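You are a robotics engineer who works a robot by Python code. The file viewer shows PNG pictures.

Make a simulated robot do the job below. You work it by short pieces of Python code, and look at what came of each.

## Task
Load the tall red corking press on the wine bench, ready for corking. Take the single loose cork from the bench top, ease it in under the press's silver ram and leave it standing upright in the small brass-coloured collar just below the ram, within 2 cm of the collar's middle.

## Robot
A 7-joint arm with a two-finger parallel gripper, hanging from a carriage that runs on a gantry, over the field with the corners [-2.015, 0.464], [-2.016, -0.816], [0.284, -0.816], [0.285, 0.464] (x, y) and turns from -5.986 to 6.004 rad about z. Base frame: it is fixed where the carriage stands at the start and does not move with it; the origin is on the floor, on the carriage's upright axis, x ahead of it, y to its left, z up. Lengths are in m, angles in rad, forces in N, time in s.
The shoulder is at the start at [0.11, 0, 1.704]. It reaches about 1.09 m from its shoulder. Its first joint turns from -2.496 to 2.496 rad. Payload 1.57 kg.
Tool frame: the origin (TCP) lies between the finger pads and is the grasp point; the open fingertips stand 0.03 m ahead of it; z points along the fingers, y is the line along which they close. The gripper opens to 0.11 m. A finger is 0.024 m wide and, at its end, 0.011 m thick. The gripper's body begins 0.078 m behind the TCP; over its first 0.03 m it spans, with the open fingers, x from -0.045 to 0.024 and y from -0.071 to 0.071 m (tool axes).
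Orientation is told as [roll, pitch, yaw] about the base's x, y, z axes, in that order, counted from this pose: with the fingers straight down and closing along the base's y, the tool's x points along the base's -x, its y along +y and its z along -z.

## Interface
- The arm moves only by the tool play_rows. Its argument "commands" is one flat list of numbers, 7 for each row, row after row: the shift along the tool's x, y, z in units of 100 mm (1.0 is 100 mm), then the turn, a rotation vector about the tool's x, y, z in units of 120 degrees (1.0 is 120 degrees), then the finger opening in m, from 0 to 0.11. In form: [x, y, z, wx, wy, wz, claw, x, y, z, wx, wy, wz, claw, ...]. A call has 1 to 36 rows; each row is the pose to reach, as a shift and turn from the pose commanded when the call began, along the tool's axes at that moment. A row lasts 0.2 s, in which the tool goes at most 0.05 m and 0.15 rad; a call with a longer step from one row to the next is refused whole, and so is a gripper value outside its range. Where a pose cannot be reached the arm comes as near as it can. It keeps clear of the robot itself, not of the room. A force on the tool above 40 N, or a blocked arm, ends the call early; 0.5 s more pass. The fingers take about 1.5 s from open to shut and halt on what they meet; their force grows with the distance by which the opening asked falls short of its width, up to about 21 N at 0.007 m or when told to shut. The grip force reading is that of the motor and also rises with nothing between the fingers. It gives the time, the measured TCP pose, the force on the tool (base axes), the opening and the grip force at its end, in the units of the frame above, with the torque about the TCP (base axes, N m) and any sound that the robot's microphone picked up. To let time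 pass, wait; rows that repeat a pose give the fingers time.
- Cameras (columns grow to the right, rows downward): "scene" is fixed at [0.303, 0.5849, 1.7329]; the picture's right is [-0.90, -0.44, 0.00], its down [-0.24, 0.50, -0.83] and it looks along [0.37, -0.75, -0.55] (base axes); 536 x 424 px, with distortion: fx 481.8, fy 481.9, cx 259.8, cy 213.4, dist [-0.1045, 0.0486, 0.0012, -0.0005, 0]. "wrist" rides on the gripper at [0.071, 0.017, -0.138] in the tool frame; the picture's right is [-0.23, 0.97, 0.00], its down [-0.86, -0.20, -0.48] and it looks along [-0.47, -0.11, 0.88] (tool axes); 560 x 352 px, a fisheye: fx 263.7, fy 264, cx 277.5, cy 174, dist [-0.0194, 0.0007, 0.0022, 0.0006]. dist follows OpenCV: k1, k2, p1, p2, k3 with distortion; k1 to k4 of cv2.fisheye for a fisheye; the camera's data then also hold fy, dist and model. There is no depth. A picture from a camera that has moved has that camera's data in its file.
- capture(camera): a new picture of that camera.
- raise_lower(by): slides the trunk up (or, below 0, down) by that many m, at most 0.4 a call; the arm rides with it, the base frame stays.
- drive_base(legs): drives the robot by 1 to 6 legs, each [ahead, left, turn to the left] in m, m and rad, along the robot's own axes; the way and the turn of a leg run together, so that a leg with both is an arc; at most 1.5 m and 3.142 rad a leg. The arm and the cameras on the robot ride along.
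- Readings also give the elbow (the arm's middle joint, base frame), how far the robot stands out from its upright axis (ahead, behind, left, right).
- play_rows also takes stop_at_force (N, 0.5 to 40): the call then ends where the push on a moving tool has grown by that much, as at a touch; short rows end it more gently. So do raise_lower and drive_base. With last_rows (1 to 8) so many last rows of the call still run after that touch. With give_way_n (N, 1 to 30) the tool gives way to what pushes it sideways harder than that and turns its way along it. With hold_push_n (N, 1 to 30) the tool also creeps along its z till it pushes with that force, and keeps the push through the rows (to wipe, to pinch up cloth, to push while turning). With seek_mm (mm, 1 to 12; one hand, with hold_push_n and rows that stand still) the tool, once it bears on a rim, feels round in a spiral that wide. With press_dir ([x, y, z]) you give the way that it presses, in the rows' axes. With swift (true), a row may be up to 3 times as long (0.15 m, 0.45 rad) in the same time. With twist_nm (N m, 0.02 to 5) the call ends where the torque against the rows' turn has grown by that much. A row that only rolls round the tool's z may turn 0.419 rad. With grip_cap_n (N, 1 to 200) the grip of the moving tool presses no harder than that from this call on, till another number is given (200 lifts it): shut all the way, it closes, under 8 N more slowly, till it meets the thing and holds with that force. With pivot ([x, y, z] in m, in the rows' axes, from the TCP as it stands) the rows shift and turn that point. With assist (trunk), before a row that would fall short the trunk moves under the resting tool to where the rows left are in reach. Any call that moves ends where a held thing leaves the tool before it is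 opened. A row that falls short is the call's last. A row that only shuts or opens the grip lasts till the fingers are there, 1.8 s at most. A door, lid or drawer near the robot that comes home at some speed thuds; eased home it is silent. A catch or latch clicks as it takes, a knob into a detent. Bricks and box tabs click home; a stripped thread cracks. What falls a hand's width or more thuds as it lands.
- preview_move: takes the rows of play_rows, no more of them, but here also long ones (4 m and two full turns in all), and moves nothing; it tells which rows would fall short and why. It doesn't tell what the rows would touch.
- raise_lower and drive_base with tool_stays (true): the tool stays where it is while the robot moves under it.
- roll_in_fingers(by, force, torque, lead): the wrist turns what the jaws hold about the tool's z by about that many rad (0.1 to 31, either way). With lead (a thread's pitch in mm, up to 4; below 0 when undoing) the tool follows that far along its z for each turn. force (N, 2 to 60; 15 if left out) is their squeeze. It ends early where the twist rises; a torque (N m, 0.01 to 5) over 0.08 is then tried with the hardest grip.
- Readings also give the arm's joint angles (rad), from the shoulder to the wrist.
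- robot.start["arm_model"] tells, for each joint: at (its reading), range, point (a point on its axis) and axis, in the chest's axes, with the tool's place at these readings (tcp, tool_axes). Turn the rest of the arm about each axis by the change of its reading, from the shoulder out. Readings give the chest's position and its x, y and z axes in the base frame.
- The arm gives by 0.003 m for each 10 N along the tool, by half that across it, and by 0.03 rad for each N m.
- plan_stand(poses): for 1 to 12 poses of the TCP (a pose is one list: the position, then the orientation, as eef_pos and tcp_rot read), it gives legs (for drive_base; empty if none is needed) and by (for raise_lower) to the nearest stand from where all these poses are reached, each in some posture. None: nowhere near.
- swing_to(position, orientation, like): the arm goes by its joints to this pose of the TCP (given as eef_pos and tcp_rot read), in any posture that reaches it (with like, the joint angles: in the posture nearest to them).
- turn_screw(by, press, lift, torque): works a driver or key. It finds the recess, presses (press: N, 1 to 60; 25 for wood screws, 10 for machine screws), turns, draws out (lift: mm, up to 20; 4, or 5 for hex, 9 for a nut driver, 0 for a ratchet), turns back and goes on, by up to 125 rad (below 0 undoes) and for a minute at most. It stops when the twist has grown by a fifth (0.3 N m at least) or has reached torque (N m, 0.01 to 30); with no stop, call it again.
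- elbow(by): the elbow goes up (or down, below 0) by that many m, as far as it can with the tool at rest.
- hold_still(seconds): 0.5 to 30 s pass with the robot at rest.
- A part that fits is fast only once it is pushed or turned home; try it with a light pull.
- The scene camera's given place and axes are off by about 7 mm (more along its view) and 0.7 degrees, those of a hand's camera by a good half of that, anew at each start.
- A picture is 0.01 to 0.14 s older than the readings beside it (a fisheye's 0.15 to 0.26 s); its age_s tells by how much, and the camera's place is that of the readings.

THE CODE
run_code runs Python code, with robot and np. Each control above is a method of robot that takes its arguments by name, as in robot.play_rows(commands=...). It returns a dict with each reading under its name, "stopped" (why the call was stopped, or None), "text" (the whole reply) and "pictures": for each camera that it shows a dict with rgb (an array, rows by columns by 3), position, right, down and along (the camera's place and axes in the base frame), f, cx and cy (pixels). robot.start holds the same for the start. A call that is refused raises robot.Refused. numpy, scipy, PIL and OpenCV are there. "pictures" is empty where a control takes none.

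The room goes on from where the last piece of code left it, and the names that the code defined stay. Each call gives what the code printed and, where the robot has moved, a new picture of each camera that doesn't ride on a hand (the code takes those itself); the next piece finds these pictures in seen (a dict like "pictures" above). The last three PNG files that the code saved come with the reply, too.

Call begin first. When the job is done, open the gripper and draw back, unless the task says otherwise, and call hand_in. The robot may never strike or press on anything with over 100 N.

Request:
begin()

```text
The code runs in /workdir/runs/start0.
t: 0.0
eef_pos: [0.7568, 0.2192, 1.4299]
tcp_rot: [0.0, -0.001, -0.001]
ft_force: [-0.3, 0.6, -0.1]
moment: [0.01, 0.0, -0.03]
finger_gap: 0.1101
grip_force: 0.1
joint angles: [-0.463, 0.639, 0.089, 0.014, -0.065, -0.656, 0.271]
elbow: [0.5481, 0.1596, 1.6839]
trunk travel left (down, up): [-0.557, 0.038]
robot x, y, heading: [-0.0004, -0.0027, 0.001]
stands out: [0.818, 0.14, 0.29, 0.102]
chest position: [0.0005, -0.0012, 1.6184]
chest axes: [[1.0, 0.0, 0.0], [0.0, 1.0, 0.0], [0.0, 0.0, 1.0]]
at 0 s; pictures: scene
```

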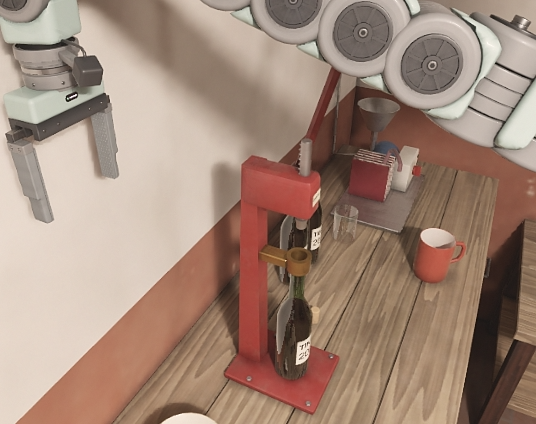

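```python
import pprint
from PIL import Image
s=robot.start
for k,v in s.items():
    if k!='pictures': print(k, v)
for c,p in s['pictures'].items():
    print(c,{k:v for k,v in p.items() if k!='rgb'})
r=robot.capture(camera='wrist')
print(r['text'])
p=r['pictures']['wrist']
print({k:v for k,v in p.items() if k!='rgb'})
Image.fromarray(p['rgb']).resize((1120,704),Image.LANCZOS).save('w.png')
Image.fromarray(s['pictures']['scene']['rgb']).resize((1608,1272),Image.LANCZOS).save('s.png')
```

```text
stopped None
text t: 0.0
eef_pos: [0.7568, 0.2192, 1.4299]
tcp_rot: [0.0, -0.001, -0.001]
ft_force: [-0.3, 0.6, -0.1]
moment: [0.01, 0.0, -0.03]
finger_gap: 0.1101
grip_force: 0.1
joint angles: [-0.463, 0.639, 0.089, 0.014, -0.065, -0.656, 0.271]
elbow: [0.5481, 0.1596, 1.6839]
trunk travel left (down, up): [-0.557, 0.038]
robot x, y, heading: [-0.0004, -0.0027, 0.001]
stands out: [0.818, 0.14, 0.29, 0.102]
chest position: [0.0005, -0.0012, 1.6184]
chest axes: [[1.0, 0.0, 0.0], [0.0, 1.0, 0.0], [0.0, 0.0, 1.0]]
t 0.0
eef_pos [0.7568, 0.2192, 1.4299]
tcp_rot [0.0, -0.001, -0.001]
ft_force [-0.3, 0.6, -0.1]
moment [0.01, 0.0, -0.03]
finger_gap 0.1101
grip_force 0.1
joint angles [-0.463, 0.639, 0.089, 0.014, -0.065, -0.656, 0.271]
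elbow [0.5481, 0.1596, 1.6839]
trunk travel left (down, up) [-0.557, 0.038]
robot x, y, heading [-0.0004, -0.0027, 0.001]
stands out [0.818, 0.14, 0.29, 0.102]
chest position [0.0005, -0.0012, 1.6184]
chest axes [[1.0, 0.0, 0.0], [0.0, 1.0, 0.0], [0.0, 0.0, 1.0]]
arm_model {'at': [-0.46251, 0.63931, 0.08849, 0.01396, -0.0651, -0.65624, 0.2707], 'range': [[-2.46091, 2.46091], [-0.41888, 0.64577], [-0.62832, 0.62832], [-0.29671, 0.64577], [-2.86234, 2.86234], [-0.68068, 0.68068], [-3.00197, 3.00197]], 'point': [[0.11, 0.0, 0.085], [0.2006, 0.0452, -0.071], [0.3126, 0.0946, -0.0268], [0.5472, 0.1604, 0.0655], [0.6051, 0.1765, 0.0907], [0.7566, 0.2185, 0.0453], [0.7565, 0.2185, -0.0147]], 'axis': [[0.0, 0.0, -1.0], [1.3388, -2.6847, 0.0], [0.6085, 0.3035, -1.8809], [1.1652, -3.8191, -0.2392], [0.8884, 0.2468, 0.387], [0.8028, -2.8906, 0.0004], [-0.0004, -0.0003, -1.0]], 'slides': [False, False, False, False, False, False, False], 'tcp': [0.7565, 0.2185, -0.1877], 'tool_axes': [[-1.0, -0.0003, 0.0004], [-0.0003, 1.0, -0.0003], [-0.0004, -0.0003, -1.0]]}
scene {'position': array([0.303 , 0.5849, 1.7329]), 'right': array([-0.897, -0.442,  0.   ]), 'down': array([-0.2448,  0.4967, -0.8327]), 'along': array([ 0.3681, -0.7469, -0.5538]), 'f': 481.8, 'cx': 259.8, 'cy': 213.4, 'fy': 481.9, 'dist': array([-0.1045,  0.0486,  0.0012, -0.0005,  0.    ]), 'model': 'radial', 'age_s': 0.126}
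wrist {'position': array([0.6856, 0.2347, 1.569 ]), 'right': array([ 0.2281,  0.9736, -0.0015]), 'down': array([ 0.8552, -0.1996,  0.4784]), 'along': array([ 0.4655, -0.1104, -0.8781]), 'f': 263.7, 'cx': 277.5, 'cy': 174.0, 'fy': 264.0, 'dist': array([-0.0194,  0.0007,  0.0022,  0.0006]), 'model': 'fisheye', 'age_s': 0.187}
taken
{'position': array([0.6856, 0.2347, 1.569 ]), 'right': array([ 0.2281,  0.9736, -0.0015]), 'down': array([ 0.8552, -0.1996,  0.4784]), 'along': array([ 0.4655, -0.1104, -0.8781]), 'f': 263.7, 'cx': 277.5, 'cy': 174.0, 'fy': 264.0, 'dist': array([-0.0194,  0.0007,  0.0022,  0.0006]), 'model': 'fisheye', 'age_s': 0.187}
at 0 s; pictures: w.png, s.png
```

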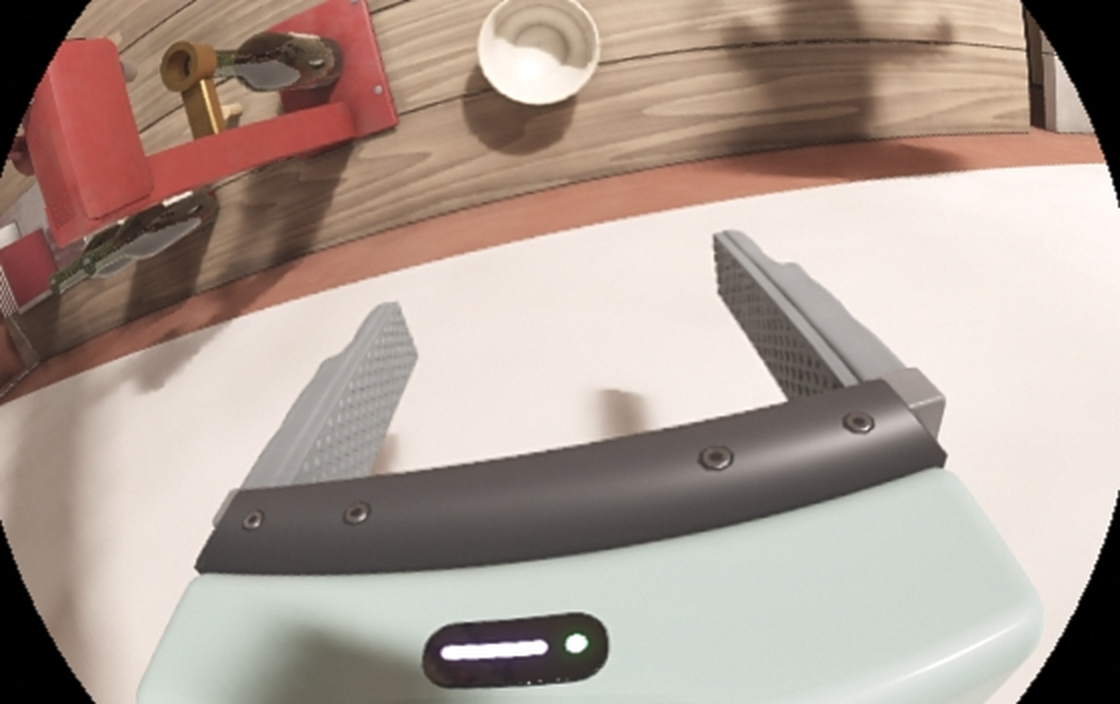

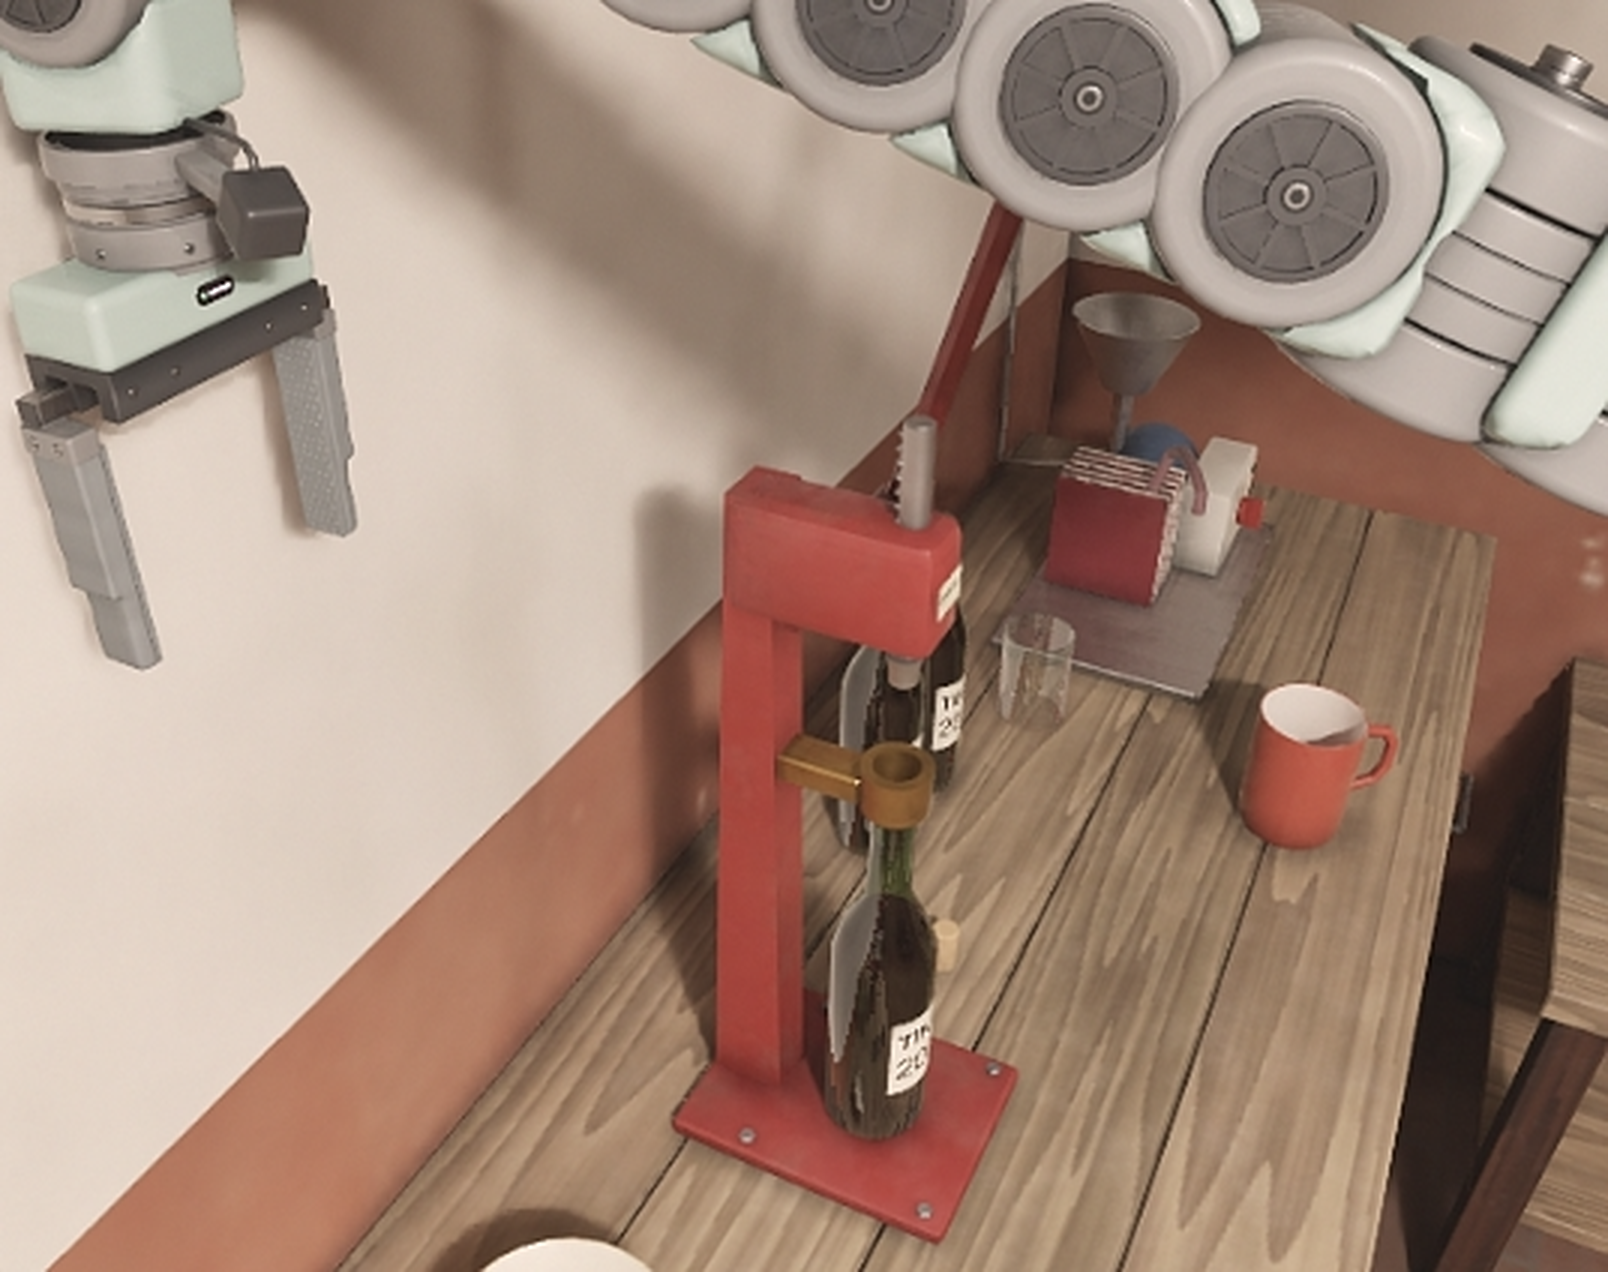

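```python
import cv2
from scipy.spatial.transform import Rotation as Rot
def Kof(p): return np.array([[p['f'],0,p['cx']],[0,p['fy'],p['cy']],[0,0,1.]])
def Rof(p):
    M=np.stack([p['right'],p['down'],p['along']],1); u,_,vt=np.linalg.svd(M); return u@vt
def ray(p,uv):
    pt=np.array(uv,float).reshape(1,1,2)
    if p['model']=='fisheye':
        x=(uv[0]-p['cx'])/p['f']; y=(uv[1]-p['cy'])/p['fy']; td=np.hypot(x,y); th=td; k=p['dist']
        for _ in range(30): th=td/(1+k[0]*th**2+k[1]*th**4+k[2]*th**6+k[3]*th**8)
        d=np.array([np.sin(th)*x/max(td,1e-9),np.sin(th)*y/max(td,1e-9),np.cos(th)])
    else:
        n=cv2.undistortPoints(pt,Kof(p),np.array(p['dist']))[0,0]; d=np.array([n[0],n[1],1.])
    d=Rof(p)@d
    return np.array(p['position'],float), d/np.linalg.norm(d)
def proj(p,X):
    X=np.atleast_2d(X).astype(float); c=(X-p['position'])@Rof(p)
    if p['model']=='fisheye':
        r=np.hypot(c[:,0],c[:,1]); th=np.arctan2(r,c[:,2]); k=p['dist']
        td=th*(1+k[0]*th**2+k[1]*th**4+k[2]*th**6+k[3]*th**8)
        return np.stack([p['f']*td*c[:,0]/np.maximum(r,1e-9)+p['cx'],p['fy']*td*c[:,1]/np.maximum(r,1e-9)+p['cy']],1)
    return cv2.projectPoints(c,np.zeros(3),np.zeros(3),Kof(p),np.array(p['dist']))[0][:,0]
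def tri(obs):
    A=np.zeros((3,3));b=np.zeros(3);rs=[ray(p,uv) for p,uv in obs]
    for o,d in rs:
        M=np.eye(3)-np.outer(d,d);A+=M;b+=M@o
    X=np.linalg.solve(A,b)
    return X.round(4),[round(float(np.linalg.norm(np.cross(X-o,d))),4) for o,d in rs]
def onz(p,uv,z):
    o,d=ray(p,uv); return (o+d*(z-o[2])/d[2]).round(4)
def crop(p,box,name,k=6):
    x0,y0,x1,y1=box
    im=Image.fromarray(p['rgb']).crop(box).resize(((x1-x0)*k,(y1-y0)*k),Image.BICUBIC); im.save(name)
S0=s['pictures']['scene']; W0=p
def S3(u,v): return ((u+.5)/3-.5,(v+.5)/3-.5)
def W2(u,v): return ((u+.5)/2-.5,(v+.5)/2-.5)
print('collar',tri([(S0,S3(897,765)),(W0,W2(178,68))]))
print('screw',tri([(S0,S3(747,1135)),(W0,W2(378,90))]))
print('screw2',tri([(S0,S3(924,1211)),(W0,W2(353,2))]))
print('corner',tri([(S0,S3(672,1122)),(W0,W2(396,122))]))
print('cork',tri([(S0,S3(945,930)),(W0,W2(228,112))]))
print('ramtip',tri([(S0,S3(905,680)),(W0,W2(130,72))]))
crop(S0,(230,130,370,330),'s.png',6)
crop(W0,(0,0,220,160),'w.png',6)
```

```text
collar (array([ 0.5503, -0.0756,  1.1707]), [0.0035, 0.0035])
screw (array([6.204e-01, 8.000e-04, 8.596e-01]), [0.0027, 0.0027])
screw2 (array([ 0.4823, -0.0026,  0.8511]), [0.0018, 0.0018])
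corner (array([0.6732, 0.0149, 0.8619]), [0.0011, 0.0011])
cork (array([ 0.5601, -0.231 ,  0.8819]), [0.0064, 0.0064])
ramtip (array([ 0.5488, -0.0775,  1.2341]), [0.0036, 0.0036])
at 0 s; pictures: s.png, w.png
```

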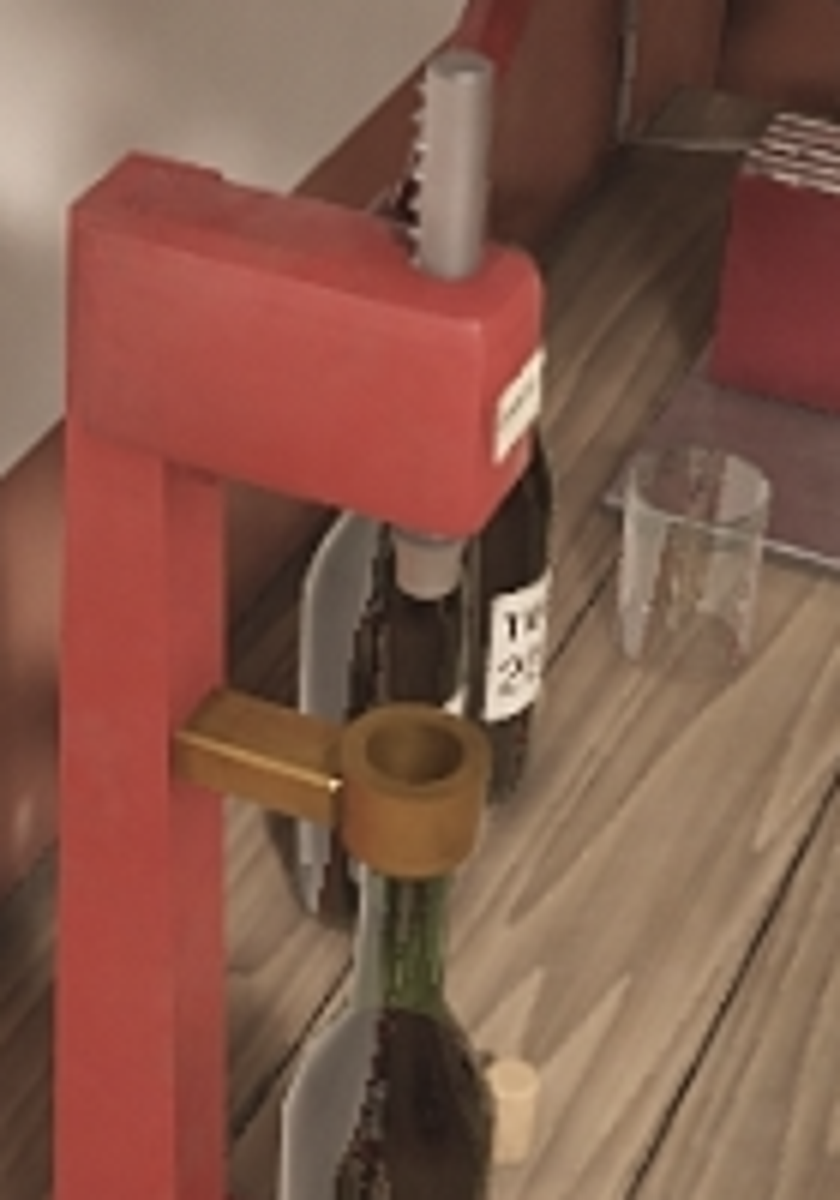

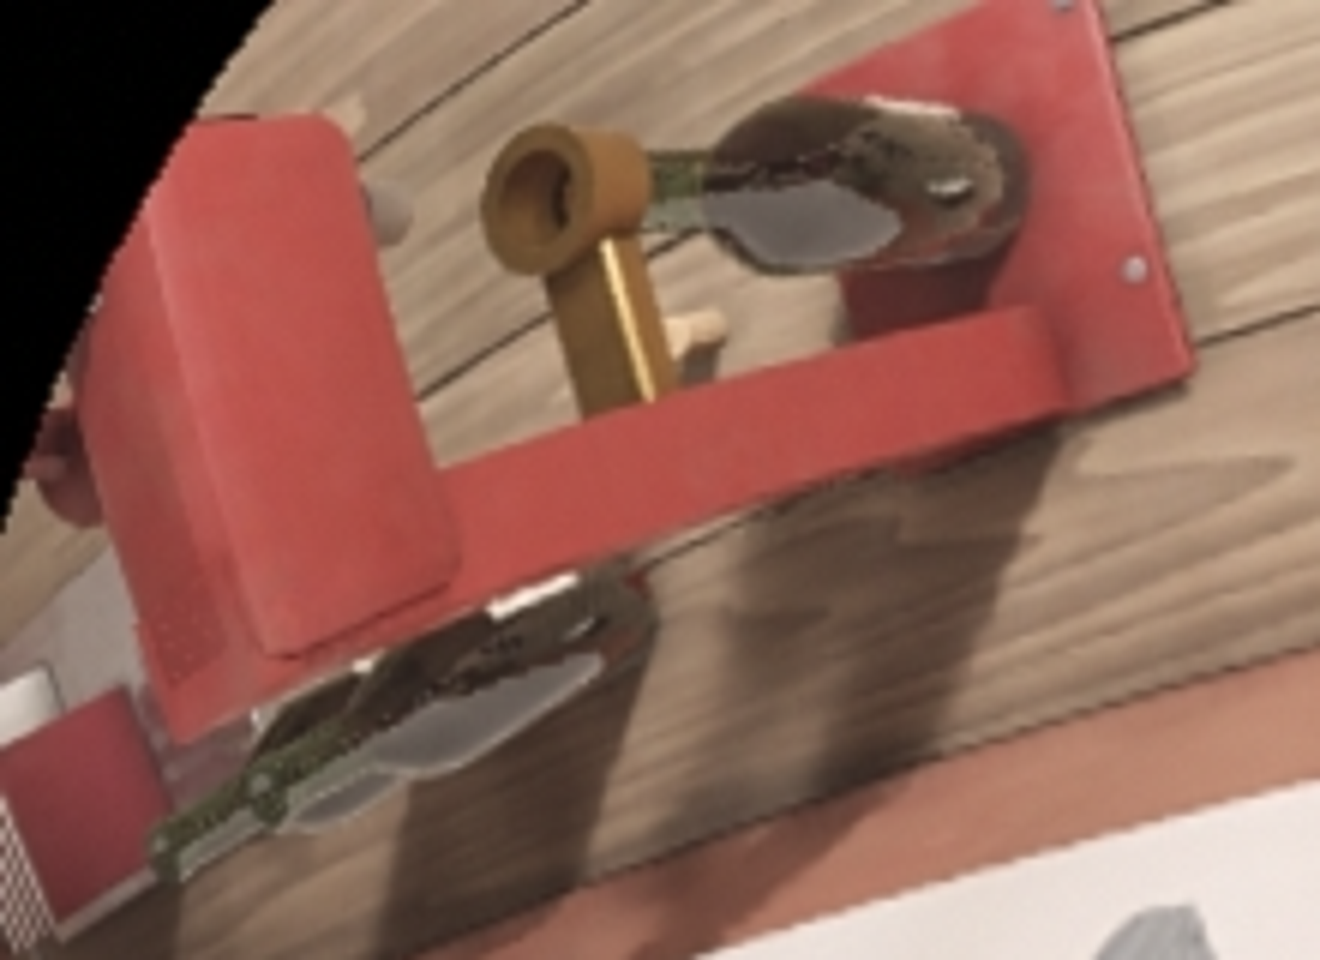

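```python
zb=0.845
for n,uv in dict(front1=(1400,1180),front2=(1495,540),back1=(340,1265),back2=(1000,465),mug=(1290,820),glass=(1035,715),bottle=(880,820),cork=(945,965),tray=(1200,697),tray2=(992,640),base1=(940,1240),base2=(1018,1075),t2=(1575,660),t3=(1545,1015)).items():
    print(n,onz(S0,S3(*uv),zb))
for n,uv in dict(lever0=(930,410),lever1=(1005,210),ramtop=(920,422)).items():
    o,d=ray(S0,S3(*uv)); 
    for y in (-0.076,-0.12): print(n,y,(o+d*(y-o[1])/d[1]).round(3))
R0=np.diag([-1.,1,-1])
def R_of(rpy): return Rot.from_euler('xyz',rpy).as_matrix()@R0
def rpy_of(R): return Rot.from_matrix(R@R0.T).as_euler('xyz')
def Rtool(tilt,yaw=0):
    # tilt: degrees below level; yaw: heading of the fingers
    t=np.radians(tilt); z=np.array([np.cos(t),0,-np.sin(t)]); y=np.array([0,1.,0]); x=np.cross(y,z)
    return Rot.from_euler('z',yaw,degrees=True).as_matrix()@np.stack([x,y,z],1)
print(Rtool(25), rpy_of(Rtool(25)), rpy_of(Rtool(90)))
```

```text
front1 [ 0.1787 -0.1794  0.845 ]
front2 [ 0.1787 -1.2258  0.845 ]
back1 [0.8231 0.2101 0.845 ]
back2 [ 0.8162 -1.1351  0.845 ]
mug [ 0.3254 -0.5522  0.845 ]
glass [ 0.5962 -0.6056  0.845 ]
bottle [ 0.6758 -0.3827  0.845 ]
cork [ 0.5547 -0.2363  0.845 ]
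tray [ 0.4481 -0.7136  0.845 ]
tray2 [ 0.6829 -0.7191  0.845 ]
base1 [0.4641 0.0083 0.845 ]
base2 [ 0.4623 -0.1526  0.845 ]
t2 [ 0.0779 -0.9733  0.845 ]
t3 [ 0.0884 -0.3949  0.845 ]
lever0 -0.076 [ 0.541 -0.076  1.415]
lever0 -0.12 [ 0.557 -0.12   1.394]
lever1 -0.076 [ 0.509 -0.076  1.526]
lever1 -0.12 [ 0.522 -0.12   1.513]
ramtop -0.076 [ 0.546 -0.076  1.407]
ramtop -0.12 [ 0.562 -0.12   1.385]
[[-0.42261826  0.          0.90630779]
 [ 0.          1.          0.        ]
 [-0.90630779  0.         -0.42261826]] [ 0.         -1.13446401  0.        ] [0. 0. 0.]
at 0 s; pictures: none, as the robot has not moved
```

```python
def show(r):
    print({k:r[k] for k in r if k not in('pictures','text')})
def wr(name='w.png',k=2):
    r=robot.capture(camera='wrist'); p=r['pictures']['wrist']; p['tcp']=np.array(r['eef_pos']) if 'eef_pos' in r else None
    Image.fromarray(p['rgb']).resize((560*k,352*k),Image.LANCZOS).save(name); return p
r=robot.drive_base(legs=[[-0.35,0,0]])
show(r); last=r
W1=wr()
```

```text
{'stopped': None, 't': 2.4, 'eef_pos': [0.4063, 0.2227, 1.4311], 'tcp_rot': [0.001, 0.0, 0.007], 'ft_force': [0.5, 0.5, -0.2], 'moment': [0.02, -0.01, -0.01], 'finger_gap': 0.1101, 'grip_force': 0.1, 'joint angles': [-0.463, 0.639, 0.089, 0.014, -0.066, -0.656, 0.271], 'elbow': [0.199, 0.1643, 1.6844], 'trunk travel left (down, up)': [-0.557, 0.038], 'robot x, y, heading': [-0.3483, -0.0023, 0.007], 'stands out': [0.818, 0.14, 0.29, 0.102], 'chest position': [-0.3481, -0.0021, 1.6193], 'chest axes': [[1.0, 0.0069, 0.0], [-0.0069, 1.0, 0.0], [0.0, 0.0, 1.0]]}
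at 2 s; pictures: scene, w.png
```

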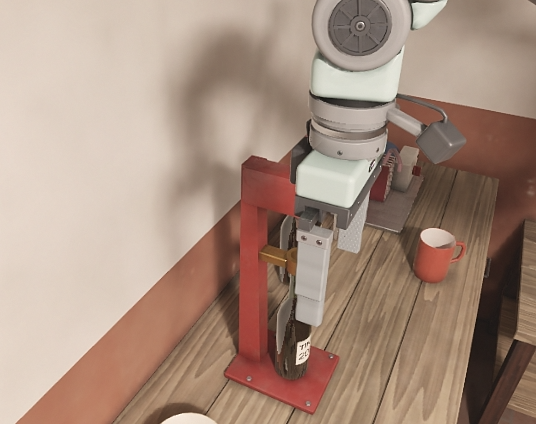

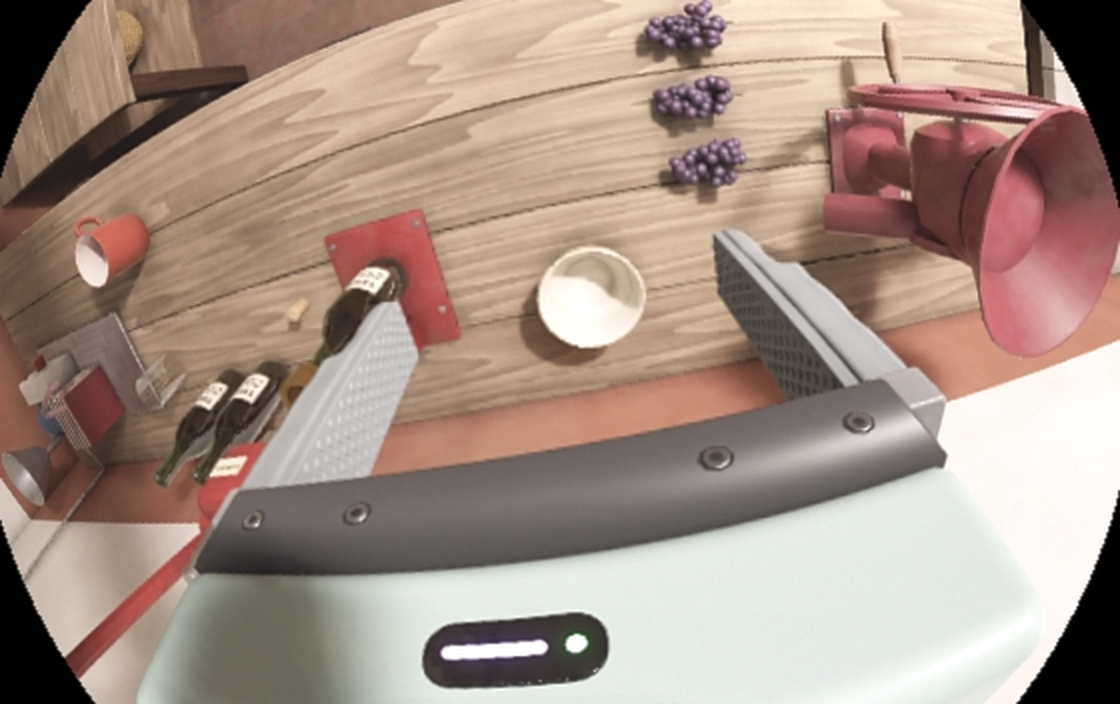

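```python
print('cork',tri([(S0,S3(945,930)),(W1,W2(293,316))]))
print('screw',tri([(S0,S3(747,1135)),(W0,W2(378,90)),(W1,W2(442,309))]))
print('screw2',tri([(S0,S3(924,1211)),(W0,W2(353,2)),(W1,W2(414,222))]))
print('screw3',tri([(S0,S3(993,1069)),(W1,W2(333,247))]))
am=s['arm_model']
def fk(q,chest=np.zeros(3),heading=0.):
    R=np.eye(3);t=np.zeros(3);pts=[]
    for i in range(7):
        a=np.array(am['axis'][i]);p0=np.array(am['point'][i])
        pts.append(R@p0+t)
        Ri=Rot.from_rotvec(a*(q[i]-am['at'][i])).as_matrix()
        t=R@(p0-Ri@p0)+t; R=R@Ri
    H=Rot.from_euler('z',heading).as_matrix()
    pos=R@np.array(am['tcp'])+t
    return H@pos+chest, H@R@np.array(am['tool_axes']).T, np.array(pts)@H.T+chest
def Rup(tilt,yaw=0): return Rtool(tilt,yaw)@np.diag([-1.,-1,1])
def pose(p,R): return [float(v) for v in list(p)+list(rpy_of(R))]
for tilt in (20,30):
  for yaw in (0,-20,20):
    R=Rup(tilt,yaw)
    for nm,ps in dict(pick=[(0.54,-0.235,0.885),(0.45,-0.235,0.95)],place=[(0.53,-0.076,1.21),(0.42,-0.076,1.22)]).items():
        try: print(tilt,yaw,nm,robot.plan_stand(poses=[pose(p_,R) for p_ in ps])['text'])
        except Exception as e: print(tilt,yaw,nm,e)
```

```text
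cork (array([ 0.5516, -0.2209,  0.8999]), [0.0013, 0.0013])
screw (array([ 0.6191, -0.0009,  0.8534]), [0.0044, 0.003, 0.0044])
screw2 (array([ 0.4799, -0.0031,  0.8466]), [0.0041, 0.0022, 0.005])
screw3 (array([ 0.4727, -0.1208,  0.8797]), [0.002, 0.002])
20 0 pick legs: []
by: -0.4
20 0 place legs: []
by: 0.0
20 -20 pick legs: []
by: -0.4
20 -20 place legs: []
by: -0.1
20 20 pick legs: [[0.075, 0.0, 0.0]]
by: -0.4
20 20 place legs: []
by: -0.1
30 0 pick legs: [[0.075, 0.0, 0.0]]
by: -0.3
30 0 place legs: []
by: 0.0
30 -20 pick legs: []
by: -0.4
30 -20 place legs: []
by: 0.0
30 20 pick legs: [[0.075, 0.0, 0.0]]
by: -0.4
30 20 place legs: []
by: -0.1
at 2 s; pictures: scene
```

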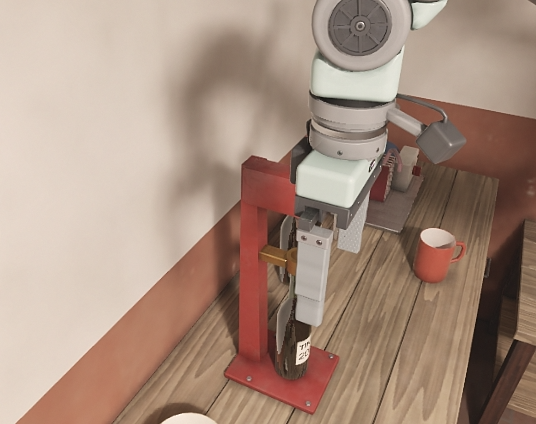

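```python
from scipy.optimize import least_squares
rng=np.array(am['range'])
def ik(pos,R,chest,heading,q0,wq=0.01):
    def f(q):
        p_,R_,_=fk(q,chest,heading)
        return np.r_[(p_-pos)*3,Rot.from_matrix(R_@R.T).as_rotvec(),wq*(q-q0)*np.array([1,3,2,4,1,3,1])*0.3]
    r=least_squares(f,np.clip(q0,rng[:,0]+1e-3,rng[:,1]-1e-3),bounds=(rng[:,0],rng[:,1]))
    return r.x,np.linalg.norm(r.fun[:6])
print(fk(last['joint angles'],np.array(last['chest position']),0.007)[0],last['eef_pos'])
rs=np.random.RandomState(0)
np.set_printoptions(precision=3,suppress=True,linewidth=150)
for nm,pos,ch in (('pick',(0.54,-0.235,0.885),(-0.3,-0.0,1.25)),('place',(0.53,-0.076,1.21),(-0.3,-0.0,1.5))):
    print(nm)
    for i in range(10):
        q0=rs.uniform(rng[:,0],rng[:,1])*0.8; q0[0]*=0.2
        q,e=ik(np.array(pos),Rup(25),np.array(ch),0,q0,0.002)
        if e<0.003: print(q,round(e,4),fk(q,np.array(ch))[2][[1,3,5]].round(2).tolist())
```

```text
[0.40702099 0.2213627  1.43106985] [0.4063, 0.2227, 1.4311]
pick
[-0.3    0.254  0.386  0.112 -1.701  0.153 -1.022] 0.0 [[-0.09, 0.03, 1.18], [0.17, -0.08, 0.95], [0.33, -0.23, 0.98]]
[ 0.821  0.238 -0.308  0.381  0.127 -0.444  2.537] 0.0 [[-0.12, -0.07, 1.18], [0.14, -0.14, 0.92], [0.33, -0.24, 0.98]]
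[ 1.14   0.419 -0.413 -0.03   0.862 -0.088  1.941] 0.0 [[-0.15, -0.09, 1.18], [0.14, -0.28, 1.09], [0.33, -0.24, 0.98]]
[-0.338  0.4    0.628 -0.134  1.841 -0.333  1.104] 0.0 [[-0.09, 0.03, 1.18], [0.18, -0.14, 1.11], [0.33, -0.23, 0.98]]
[ 1.188  0.355 -0.41  -0.067  1.83  -0.072  0.784] 0.0 [[-0.15, -0.09, 1.18], [0.12, -0.28, 1.03], [0.33, -0.23, 0.98]]
[-0.175  0.244  0.321  0.151 -1.923  0.154 -0.848] 0.0 [[-0.09, 0.02, 1.18], [0.16, -0.1, 0.93], [0.33, -0.23, 0.98]]
[ 0.017  0.246  0.206  0.185 -2.205  0.165 -0.713] 0.0 [[-0.09, -0.0, 1.18], [0.16, -0.12, 0.91], [0.33, -0.23, 0.98]]
[-0.049  0.244  0.247  0.176 -2.115  0.161 -0.748] 0.0 [[-0.09, 0.0, 1.18], [0.16, -0.11, 0.92], [0.33, -0.23, 0.98]]
[ 0.     0.246  0.217  0.183 -2.183  0.164 -0.721] 0.0 [[-0.09, 0.0, 1.18], [0.16, -0.12, 0.91], [0.33, -0.23, 0.98]]
place
[-0.946  0.397  0.628 -0.069 -1.423  0.135 -1.503] 0.0 [[-0.13, 0.08, 1.43], [0.19, 0.09, 1.36], [0.32, -0.08, 1.31]]
[-0.946  0.397  0.628 -0.069 -1.423  0.135 -1.503] 0.0 [[-0.13, 0.08, 1.43], [0.19, 0.09, 1.36], [0.32, -0.08, 1.31]]
[-0.946  0.397  0.628 -0.069 -1.423  0.135 -1.503] 0.0 [[-0.13, 0.08, 1.43], [0.19, 0.09, 1.36], [0.32, -0.08, 1.31]]
[ 1.172  0.164 -0.619  0.056  1.997  0.088  0.146] 0.0 [[-0.15, -0.09, 1.43], [0.11, -0.1, 1.24], [0.32, -0.08, 1.31]]
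[-0.927  0.136  0.628  0.096 -1.633  0.119 -0.481] 0.0 [[-0.13, 0.08, 1.43], [0.13, -0.0, 1.24], [0.32, -0.08, 1.31]]
[ 0.978  0.154 -0.581  0.135  2.35   0.122 -0.194] 0.0 [[-0.13, -0.08, 1.43], [0.12, -0.04, 1.22], [0.32, -0.08, 1.31]]
at 2 s; pictures: none, as the robot has not moved
```

```python
sc=np.array([1,3,2,4,1,3,1.])
def margin(q): return np.min(np.minimum(q-rng[:,0],rng[:,1]-q)*sc)
import itertools,time
t0=time.time()
res=[]
for bx,by in itertools.product((-0.35,-0.25,-0.15),(0.0,0.12)):
    for nm,pts,zs in (('pick',[(0.535,-0.235,0.89),(0.42,-0.235,0.96)],(1.35,1.45,1.55)),('place',[(0.535,-0.076,1.21),(0.42,-0.076,1.22)],(1.55,1.65))):
        for cz in zs:
            ch=np.array([bx,by,cz]); q=np.array([0.4,0.2,0,0.1,0.0,-0.3,2.6]); out=[]
            for P in pts:
                q,e=ik(np.array(P),Rup(25),ch,0,q,0.003); out.append((q,e))
            if max(o[1] for o in out)<0.004:
                print(bx,by,nm,cz,out[0][0],out[1][0],round(min(margin(o[0]) for o in out),2),fk(out[0][0],ch)[2][3].round(2))
print(time.time()-t0)
```

```text
-0.35 0.0 pick 1.35 [ 0.608  0.295 -0.092  0.209  0.544 -0.253  2.409] [ 0.687  0.185 -0.127  0.48   0.383 -0.504  2.66 ] 0.34 [ 0.11 -0.2   1.04]
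-0.35 0.0 place 1.55 [ 0.615  0.243 -0.438  0.368 -0.311 -0.401  2.709] [ 0.568  0.147 -0.519  0.538 -0.372 -0.525  2.307] 0.22 [ 0.12 -0.02  1.26]
-0.35 0.0 place 1.65 [ 0.543  0.225 -0.311  0.317 -0.119 -0.308  2.736] [ 0.553  0.107 -0.35   0.492 -0.053 -0.442  2.444] 0.27 [ 0.11 -0.04  1.32]
-0.35 0.12 place 1.55 [ 0.8    0.277 -0.37   0.327 -0.028 -0.399  2.641] [ 0.828  0.171 -0.441  0.502 -0.093 -0.558  2.354] 0.36 [ 0.12 -0.01  1.27]
-0.35 0.12 place 1.65 [ 0.679  0.266 -0.219  0.269  0.228 -0.299  2.57 ] [ 0.76   0.144 -0.26   0.457  0.22  -0.462  2.443] 0.43 [ 0.11 -0.03  1.33]
-0.25 0.0 pick 1.35 [ 0.674  0.179 -0.098  0.404  0.458 -0.403  2.542] [ 0.799  0.124 -0.098  0.569  0.548 -0.573  2.691] 0.31 [ 0.12 -0.15  0.95]
-0.25 0.0 pick 1.45 [ 0.687  0.199 -0.045  0.227  0.883 -0.237  2.019] [ 0.803  0.089 -0.061  0.482  0.636 -0.444  2.459] 0.54 [ 0.12 -0.19  1.06]
-0.25 0.0 place 1.65 [ 0.454  0.128 -0.254  0.483  0.009 -0.431  2.615] [ 0.477  0.041 -0.243  0.602  0.126 -0.518  2.527] 0.18 [0.13 0.   1.25]
-0.25 0.12 pick 1.35 [ 0.89   0.254 -0.092  0.267  0.71  -0.349  2.218] [ 0.997  0.185 -0.07   0.472  0.731 -0.537  2.54 ] 0.43 [ 0.13 -0.14  1.  ]
-0.25 0.12 place 1.55 [ 0.624  0.203 -0.195  0.514  0.2   -0.558  2.701] [ 0.737  0.141 -0.205  0.628  0.334 -0.672  2.691] 0.03 [0.17 0.01 1.18]
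-0.25 0.12 place 1.65 [ 0.623  0.165 -0.138  0.447  0.33  -0.437  2.608] [ 0.737  0.086 -0.117  0.561  0.475 -0.529  2.604] 0.34 [0.13 0.01 1.25]
-0.15 0.0 pick 1.35 [ 0.707  0.111 -0.005  0.504  0.635 -0.459  2.646] [ 0.972  0.084 -0.001  0.631  0.872 -0.595  2.835] 0.06 [ 0.14 -0.15  0.91]
-0.15 0.0 pick 1.45 [ 0.688  0.103  0.031  0.382  0.835 -0.324  2.302] [ 0.877  0.038  0.081  0.541  0.906 -0.446  2.57 ] 0.42 [ 0.12 -0.16  1.01]
-0.15 0.0 pick 1.55 [ 0.612  0.157  0.067  0.01   2.199 -0.285  0.54 ] [ 0.138 -0.02   0.387  0.199  2.554 -0.225  1.185] 0.31 [ 0.17 -0.19  1.14]
-0.15 0.0 place 1.65 [ 0.414  0.056 -0.175  0.587  0.153 -0.497  2.664] [ 0.76  -0.081 -0.362  0.646  0.308 -0.563  2.08 ] 0.0 [0.15 0.01 1.21]
-0.15 0.12 pick 1.35 [ 0.881  0.178  0.028  0.399  0.865 -0.434  2.399] [ 1.086  0.154  0.071  0.529  1.067 -0.547  2.684] 0.32 [ 0.14 -0.13  0.95]
-0.15 0.12 pick 1.45 [ 1.031  0.185 -0.059  0.231  1.002 -0.328  1.768] [ 1.112  0.111  0.028  0.443  1.015 -0.477  2.255] 0.61 [ 0.14 -0.13  1.05]
-0.15 0.12 place 1.65 [ 0.661  0.098 -0.055  0.544  0.509 -0.497  2.694] [ 0.889  0.033 -0.015  0.623  0.763 -0.55   2.706] 0.09 [0.15 0.   1.21]
28.38814616203308
at 2 s; pictures: none, as the robot has not moved
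```

```python
def st(r=None):
    r=r or last
    return np.array(r['eef_pos']),R_of(r['tcp_rot']),np.array(r['joint angles']),np.array(r['chest position']),r['robot x, y, heading'][2]
P,R,q,ch,h=st()
Pt=np.array([0.36,-0.12,1.18])
for Pt in ([0.36,0.1,1.18],[0.36,0.0,1.18],[0.33,-0.1,1.16]):
    qt,e=ik(np.array(Pt),Rup(30),ch,h,np.array([0.6,0.1,-0.15,0.5,0.4,-0.45,2.55]),0.003); print(Pt,qt,e,margin(qt))
    for a in np.linspace(0,1,6):
        p_,R_,pts=fk(q+(qt-q)*a,ch,h); print('  ',p_,pts[3],pts[5])
```

```text
[0.36, 0.1, 1.18] [-0.027  0.098 -0.337  0.558 -0.51  -0.457  2.762] 2.610110180153273e-06 0.24006215555643395
   [0.407 0.221 1.431] [0.198 0.162 1.684] [0.407 0.222 1.664]
   [0.491 0.228 1.344] [0.221 0.175 1.562] [0.429 0.24  1.568]
   [0.519 0.244 1.265] [0.203 0.171 1.438] [0.407 0.241 1.469]
   [0.498 0.246 1.21 ] [0.146 0.161 1.332] [0.349 0.217 1.387]
   [0.445 0.203 1.187] [0.059 0.156 1.26 ] [0.265 0.167 1.33 ]
   [0.36 0.1  1.18] [-0.04   0.162  1.231] [0.158 0.1   1.297]
[0.36, 0.0, 1.18] [ 0.199  0.085 -0.261  0.58  -0.207 -0.51   2.684] 1.9654123586985015e-06 0.26166205816213006
   [0.407 0.221 1.431] [0.198 0.162 1.684] [0.407 0.222 1.664]
   [0.495 0.196 1.34 ] [0.231 0.147 1.559] [0.442 0.202 1.567]
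   [0.526 0.175 1.254] [0.22  0.115 1.432] [0.43  0.166 1.465]
   [0.508 0.146 1.193] [0.166 0.085 1.321] [0.373 0.116 1.381]
   [0.453 0.092 1.171] [0.079 0.071 1.242] [0.28  0.057 1.324]
   [ 0.36 -0.    1.18] [-0.022  0.083  1.205] [ 0.158 -0.     1.297]
[0.33, -0.1, 1.16] [ 0.485  0.061 -0.181  0.579  0.15  -0.526  2.626] 1.1560466050911344e-06 0.26771041168373966
   [0.407 0.221 1.431] [0.198 0.162 1.684] [0.407 0.222 1.664]
   [0.498 0.159 1.328] [0.24  0.112 1.553] [0.454 0.155 1.557]
   [0.527 0.092 1.23 ] [0.23  0.045 1.42 ] [0.444 0.074 1.447]
   [0.501 0.03  1.16 ] [ 0.166 -0.009  1.304] [ 0.378 -0.004  1.355]
   [ 0.432 -0.032  1.136] [ 0.065 -0.029  1.221] [ 0.267 -0.067  1.296]
   [ 0.33 -0.1   1.16] [-0.044 -0.005  1.182] [ 0.128 -0.1    1.277]
at 2 s; pictures: none, as the robot has not moved
```

```python
qt=np.array([-0.027,0.098,-0.337,0.558,-0.51,-0.457,2.762])
r=robot.swing_to(position=[0.36,0.1,1.18],orientation=[float(v) for v in rpy_of(Rup(30))],like=[float(v) for v in qt])
show(r); last=r
W2_=wr()
```

```text
{'stopped': None, 't': 8.0, 'eef_pos': [0.3598, 0.1, 1.18], 'tcp_rot': [0.003, 1.049, -3.138], 'ft_force': [0.3, 0.2, 0.4], 'moment': [0.03, -0.02, -0.03], 'finger_gap': 0.1101, 'grip_force': 0.0, 'joint angles': [-0.005, 0.01, -0.483, 0.501, -0.618, -0.288, 2.684], 'elbow': [-0.0801, 0.1665, 1.279], 'trunk travel left (down, up)': [-0.557, 0.038], 'robot x, y, heading': [-0.3488, -0.0023, 0.007], 'stands out': [0.741, 0.14, 0.241, 0.1], 'chest position': [-0.3485, -0.0012, 1.6177], 'chest axes': [[1.0, 0.0069, 0.0], [-0.0069, 1.0, 0.0], [0.0, 0.0, 1.0]]}
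at 8 s; pictures: scene, w.png
```

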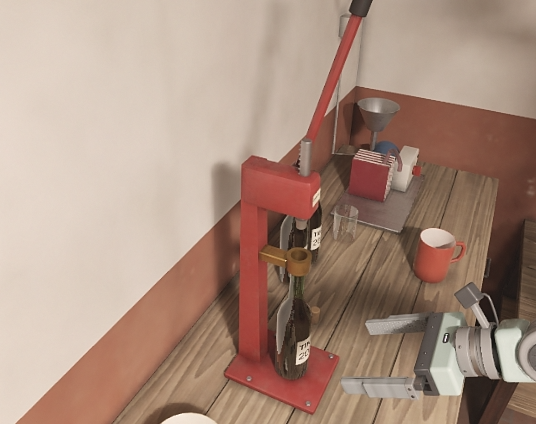

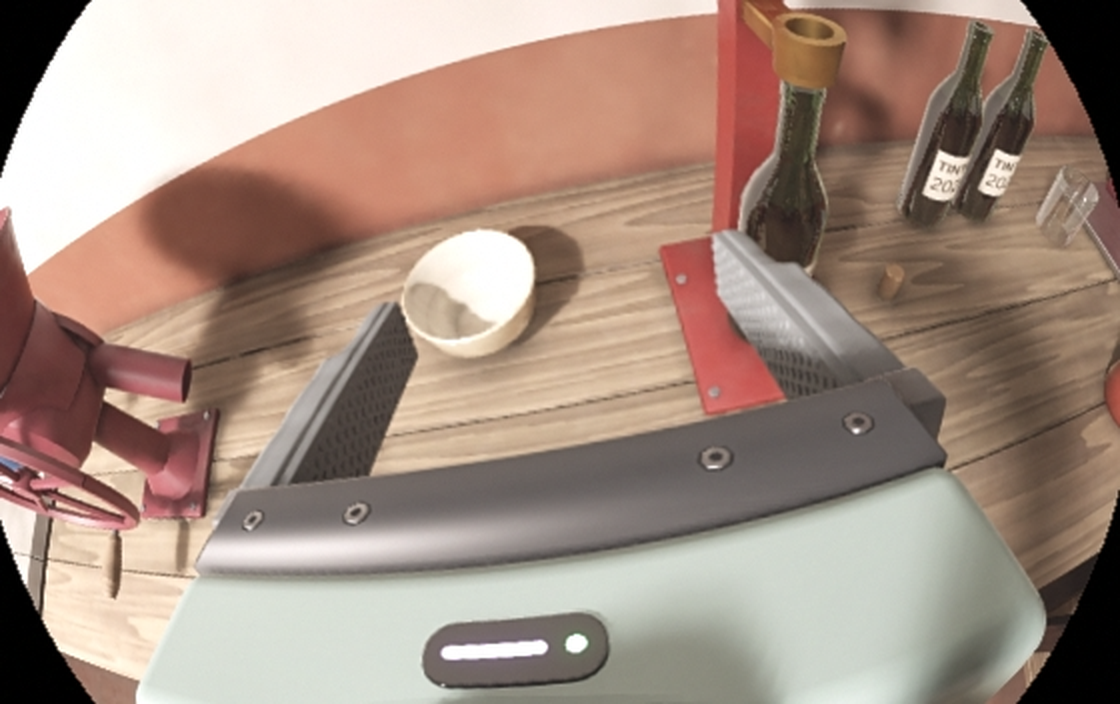

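```python
claw=0.11
def rows_to(Pt,Rt=None,step=0.02,rstep=0.08,c=None,hold=0):
    P,R,_,_,_=st()
    if Rt is None: Rt=R
    d=R.T@(np.array(Pt)-P); w=Rot.from_matrix(R.T@Rt).as_rotvec()
    n=int(max(1,np.ceil(np.linalg.norm(d)/step),np.ceil(np.linalg.norm(w)/rstep)))
    c=claw if c is None else c
    rows=[list(d*10*i/n)+list(w*i/n/np.radians(120))+[c] for i in range(1,n+1)]
    rows+=[rows[-1]]*hold
    return [float(v) for row in rows for v in row]
def brief(r):
    P,R,q,ch,h=st(r)
    print('stop',r['stopped'],'P',r['eef_pos'],'tilt %.1f yaw %.1f roll %.1f'%(np.degrees(np.arcsin(-R[2,2])),np.degrees(np.arctan2(R[1,2],R[0,2])),np.degrees(np.arcsin(R[2,1]))),'F',r['ft_force'],'gap',r['finger_gap'],r['grip_force'],'\n   q',r['joint angles'],'elbow',r['elbow'],'chest',r['chest position'], {k:r[k] for k in r if 'sound' in k})
def go(Pt,Rt=None,step=0.02,rstep=0.08,c=None,hold=0,**kw):
    global last
    r=robot.play_rows(commands=rows_to(Pt,Rt,step,rstep,c,hold),**kw); last=r; brief(r); return r
def pv(Pt,Rt=None,step=0.03):
    print(robot.preview_move(commands=rows_to(Pt,Rt,step))['text'])
r=robot.drive_base(legs=[[0.05,0.10,0]],tool_stays=True); last=r; brief(r)
r=robot.raise_lower(by=0.025); last=r; brief(r)
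pv([0.42,-0.076,1.21],Rup(20))
```

```text
stop None P [0.359, 0.0993, 1.1797] tilt 29.9 yaw -0.1 roll 0.2 F [-0.1, 0.5, 0.3] gap 0.1101 0.0 
   q [0.079, -0.038, -0.38, 0.585, -0.257, -0.375, 2.506] elbow [-0.0555, 0.2082, 1.2501] chest [-0.2995, 0.099, 1.6191] {}
stop None P [0.3603, 0.0992, 1.2037] tilt 29.9 yaw -0.2 roll 0.2 F [0.2, 0.3, 0.2] gap 0.1101 0.1 
   q [0.077, -0.037, -0.38, 0.586, -0.258, -0.377, 2.506] elbow [-0.0538, 0.2067, 1.2777] chest [-0.3002, 0.0989, 1.6423] {}
every row is in reach
at 12 s; pictures: scene
```

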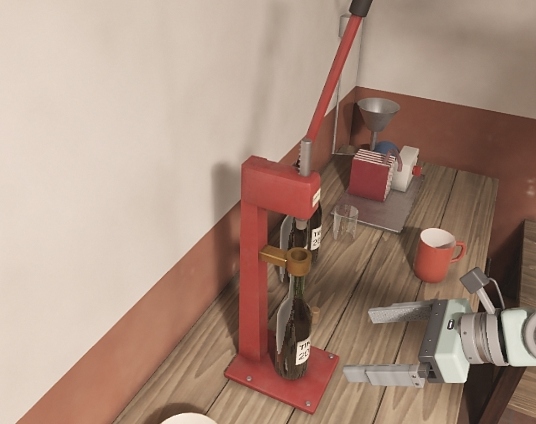

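```python
V={}
go([0.43,0.03,1.21],Rup(22),hold=2); V['a']=wr('a.png')
go([0.43,-0.076,1.21],Rup(22),hold=2); V['b']=wr('b.png')
```

```text
stop None P [0.4282, 0.0306, 1.2085] tilt 21.9 yaw 0.3 roll 0.0 F [0.6, -0.4, 0.2] gap 0.1101 0.1 
   q [0.403, 0.007, -0.291, 0.497, 0.105, -0.328, 2.402] elbow [-0.0027, 0.1387, 1.2532] chest [-0.3007, 0.099, 1.6431] {}
stop None P [0.4313, -0.0771, 1.2125] tilt 21.9 yaw -0.1 roll -0.1 F [-0.3, 0.4, -1.3] gap 0.1101 0.1 
   q [0.656, 0.044, -0.216, 0.466, 0.36, -0.363, 2.321] elbow [0.014, 0.0525, 1.2506] chest [-0.2996, 0.1, 1.6449] {}
at 15 s; pictures: scene, a.png, b.png
```

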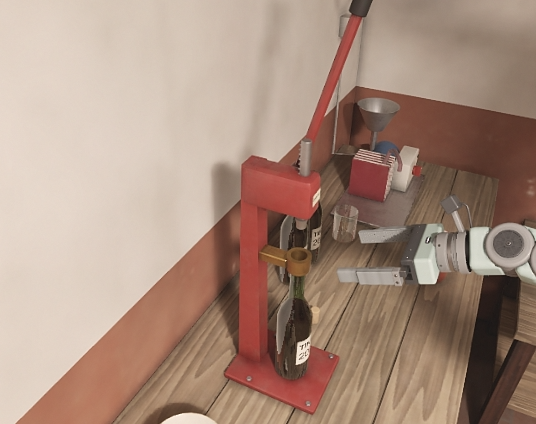

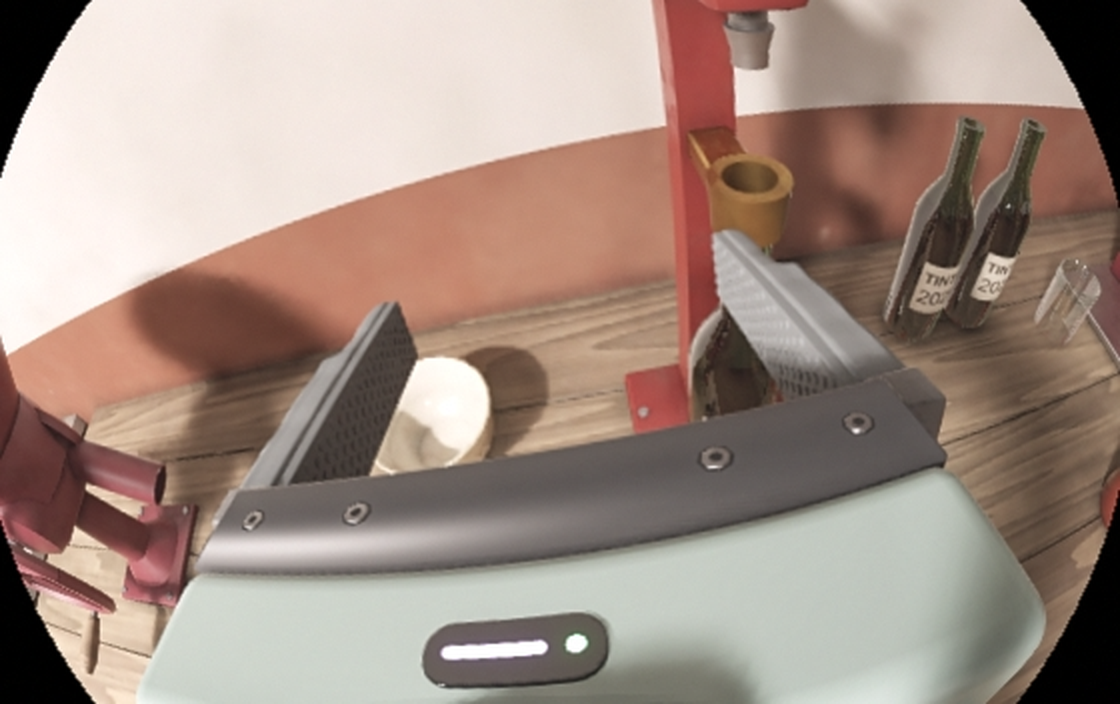

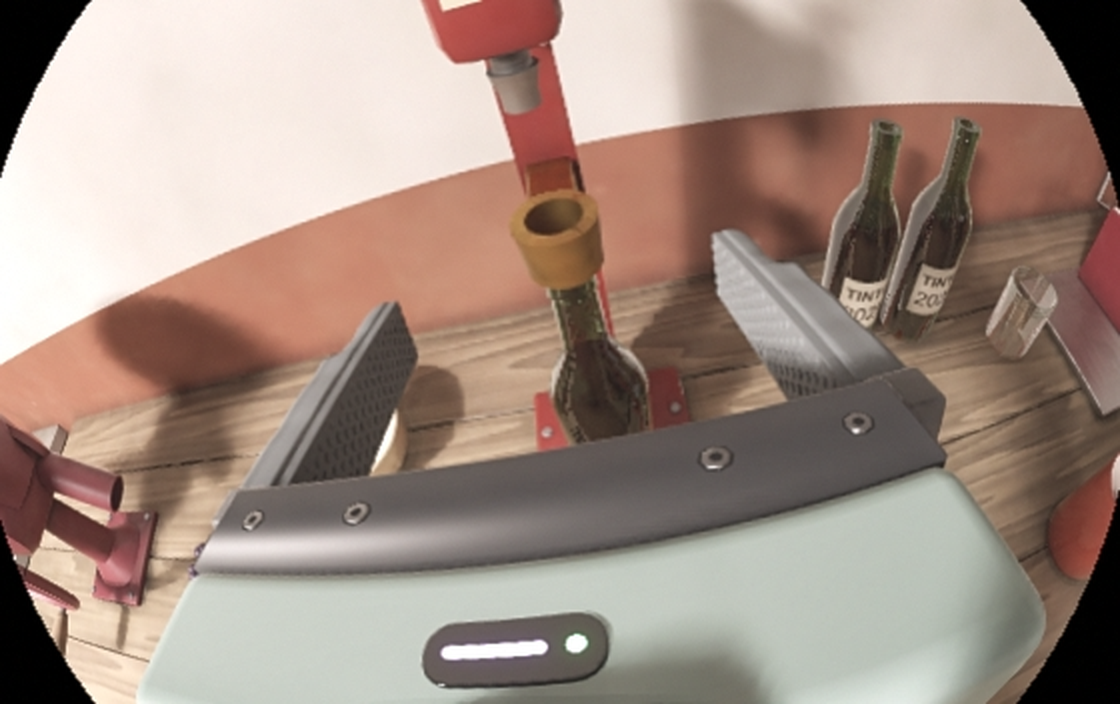

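```python
go([0.49,-0.076,1.205],Rup(22),hold=3); V['c']=wr('c.png')
go([0.44,-0.076,1.25],Rup(22),hold=3); V['d']=wr('d.png')
go([0.44,-0.18,1.21],Rup(22),hold=3); V['e']=wr('e.png')
```

```text
stop None P [0.4902, -0.0761, 1.2037] tilt 22.3 yaw 0.0 roll 0.1 F [0.6, 0.6, 0.2] gap 0.1101 0.0 
   q [0.661, 0.099, -0.232, 0.391, 0.309, -0.311, 2.332] elbow [0.0607, 0.0401, 1.2617] chest [-0.2996, 0.1, 1.6449] {}
stop None P [0.4385, -0.0766, 1.2503] tilt 21.9 yaw -0.3 roll 0.0 F [-0.6, -0.3, 0.0] gap 0.1101 0.1 
   q [0.63, 0.059, -0.237, 0.489, 0.276, -0.396, 2.386] elbow [0.0343, 0.0511, 1.2681] chest [-0.2997, 0.0996, 1.6428] {}
stop None P [0.4404, -0.1791, 1.2105] tilt 21.9 yaw 0.1 roll -0.1 F [-0.9, -1.0, -0.2] gap 0.1101 0.0 
   q [0.859, 0.112, -0.166, 0.391, 0.571, -0.367, 2.217] elbow [0.034, -0.0384, 1.2616] chest [-0.3, 0.0997, 1.645] {}
at 20 s; pictures: scene, c.png, d.png, e.png
```

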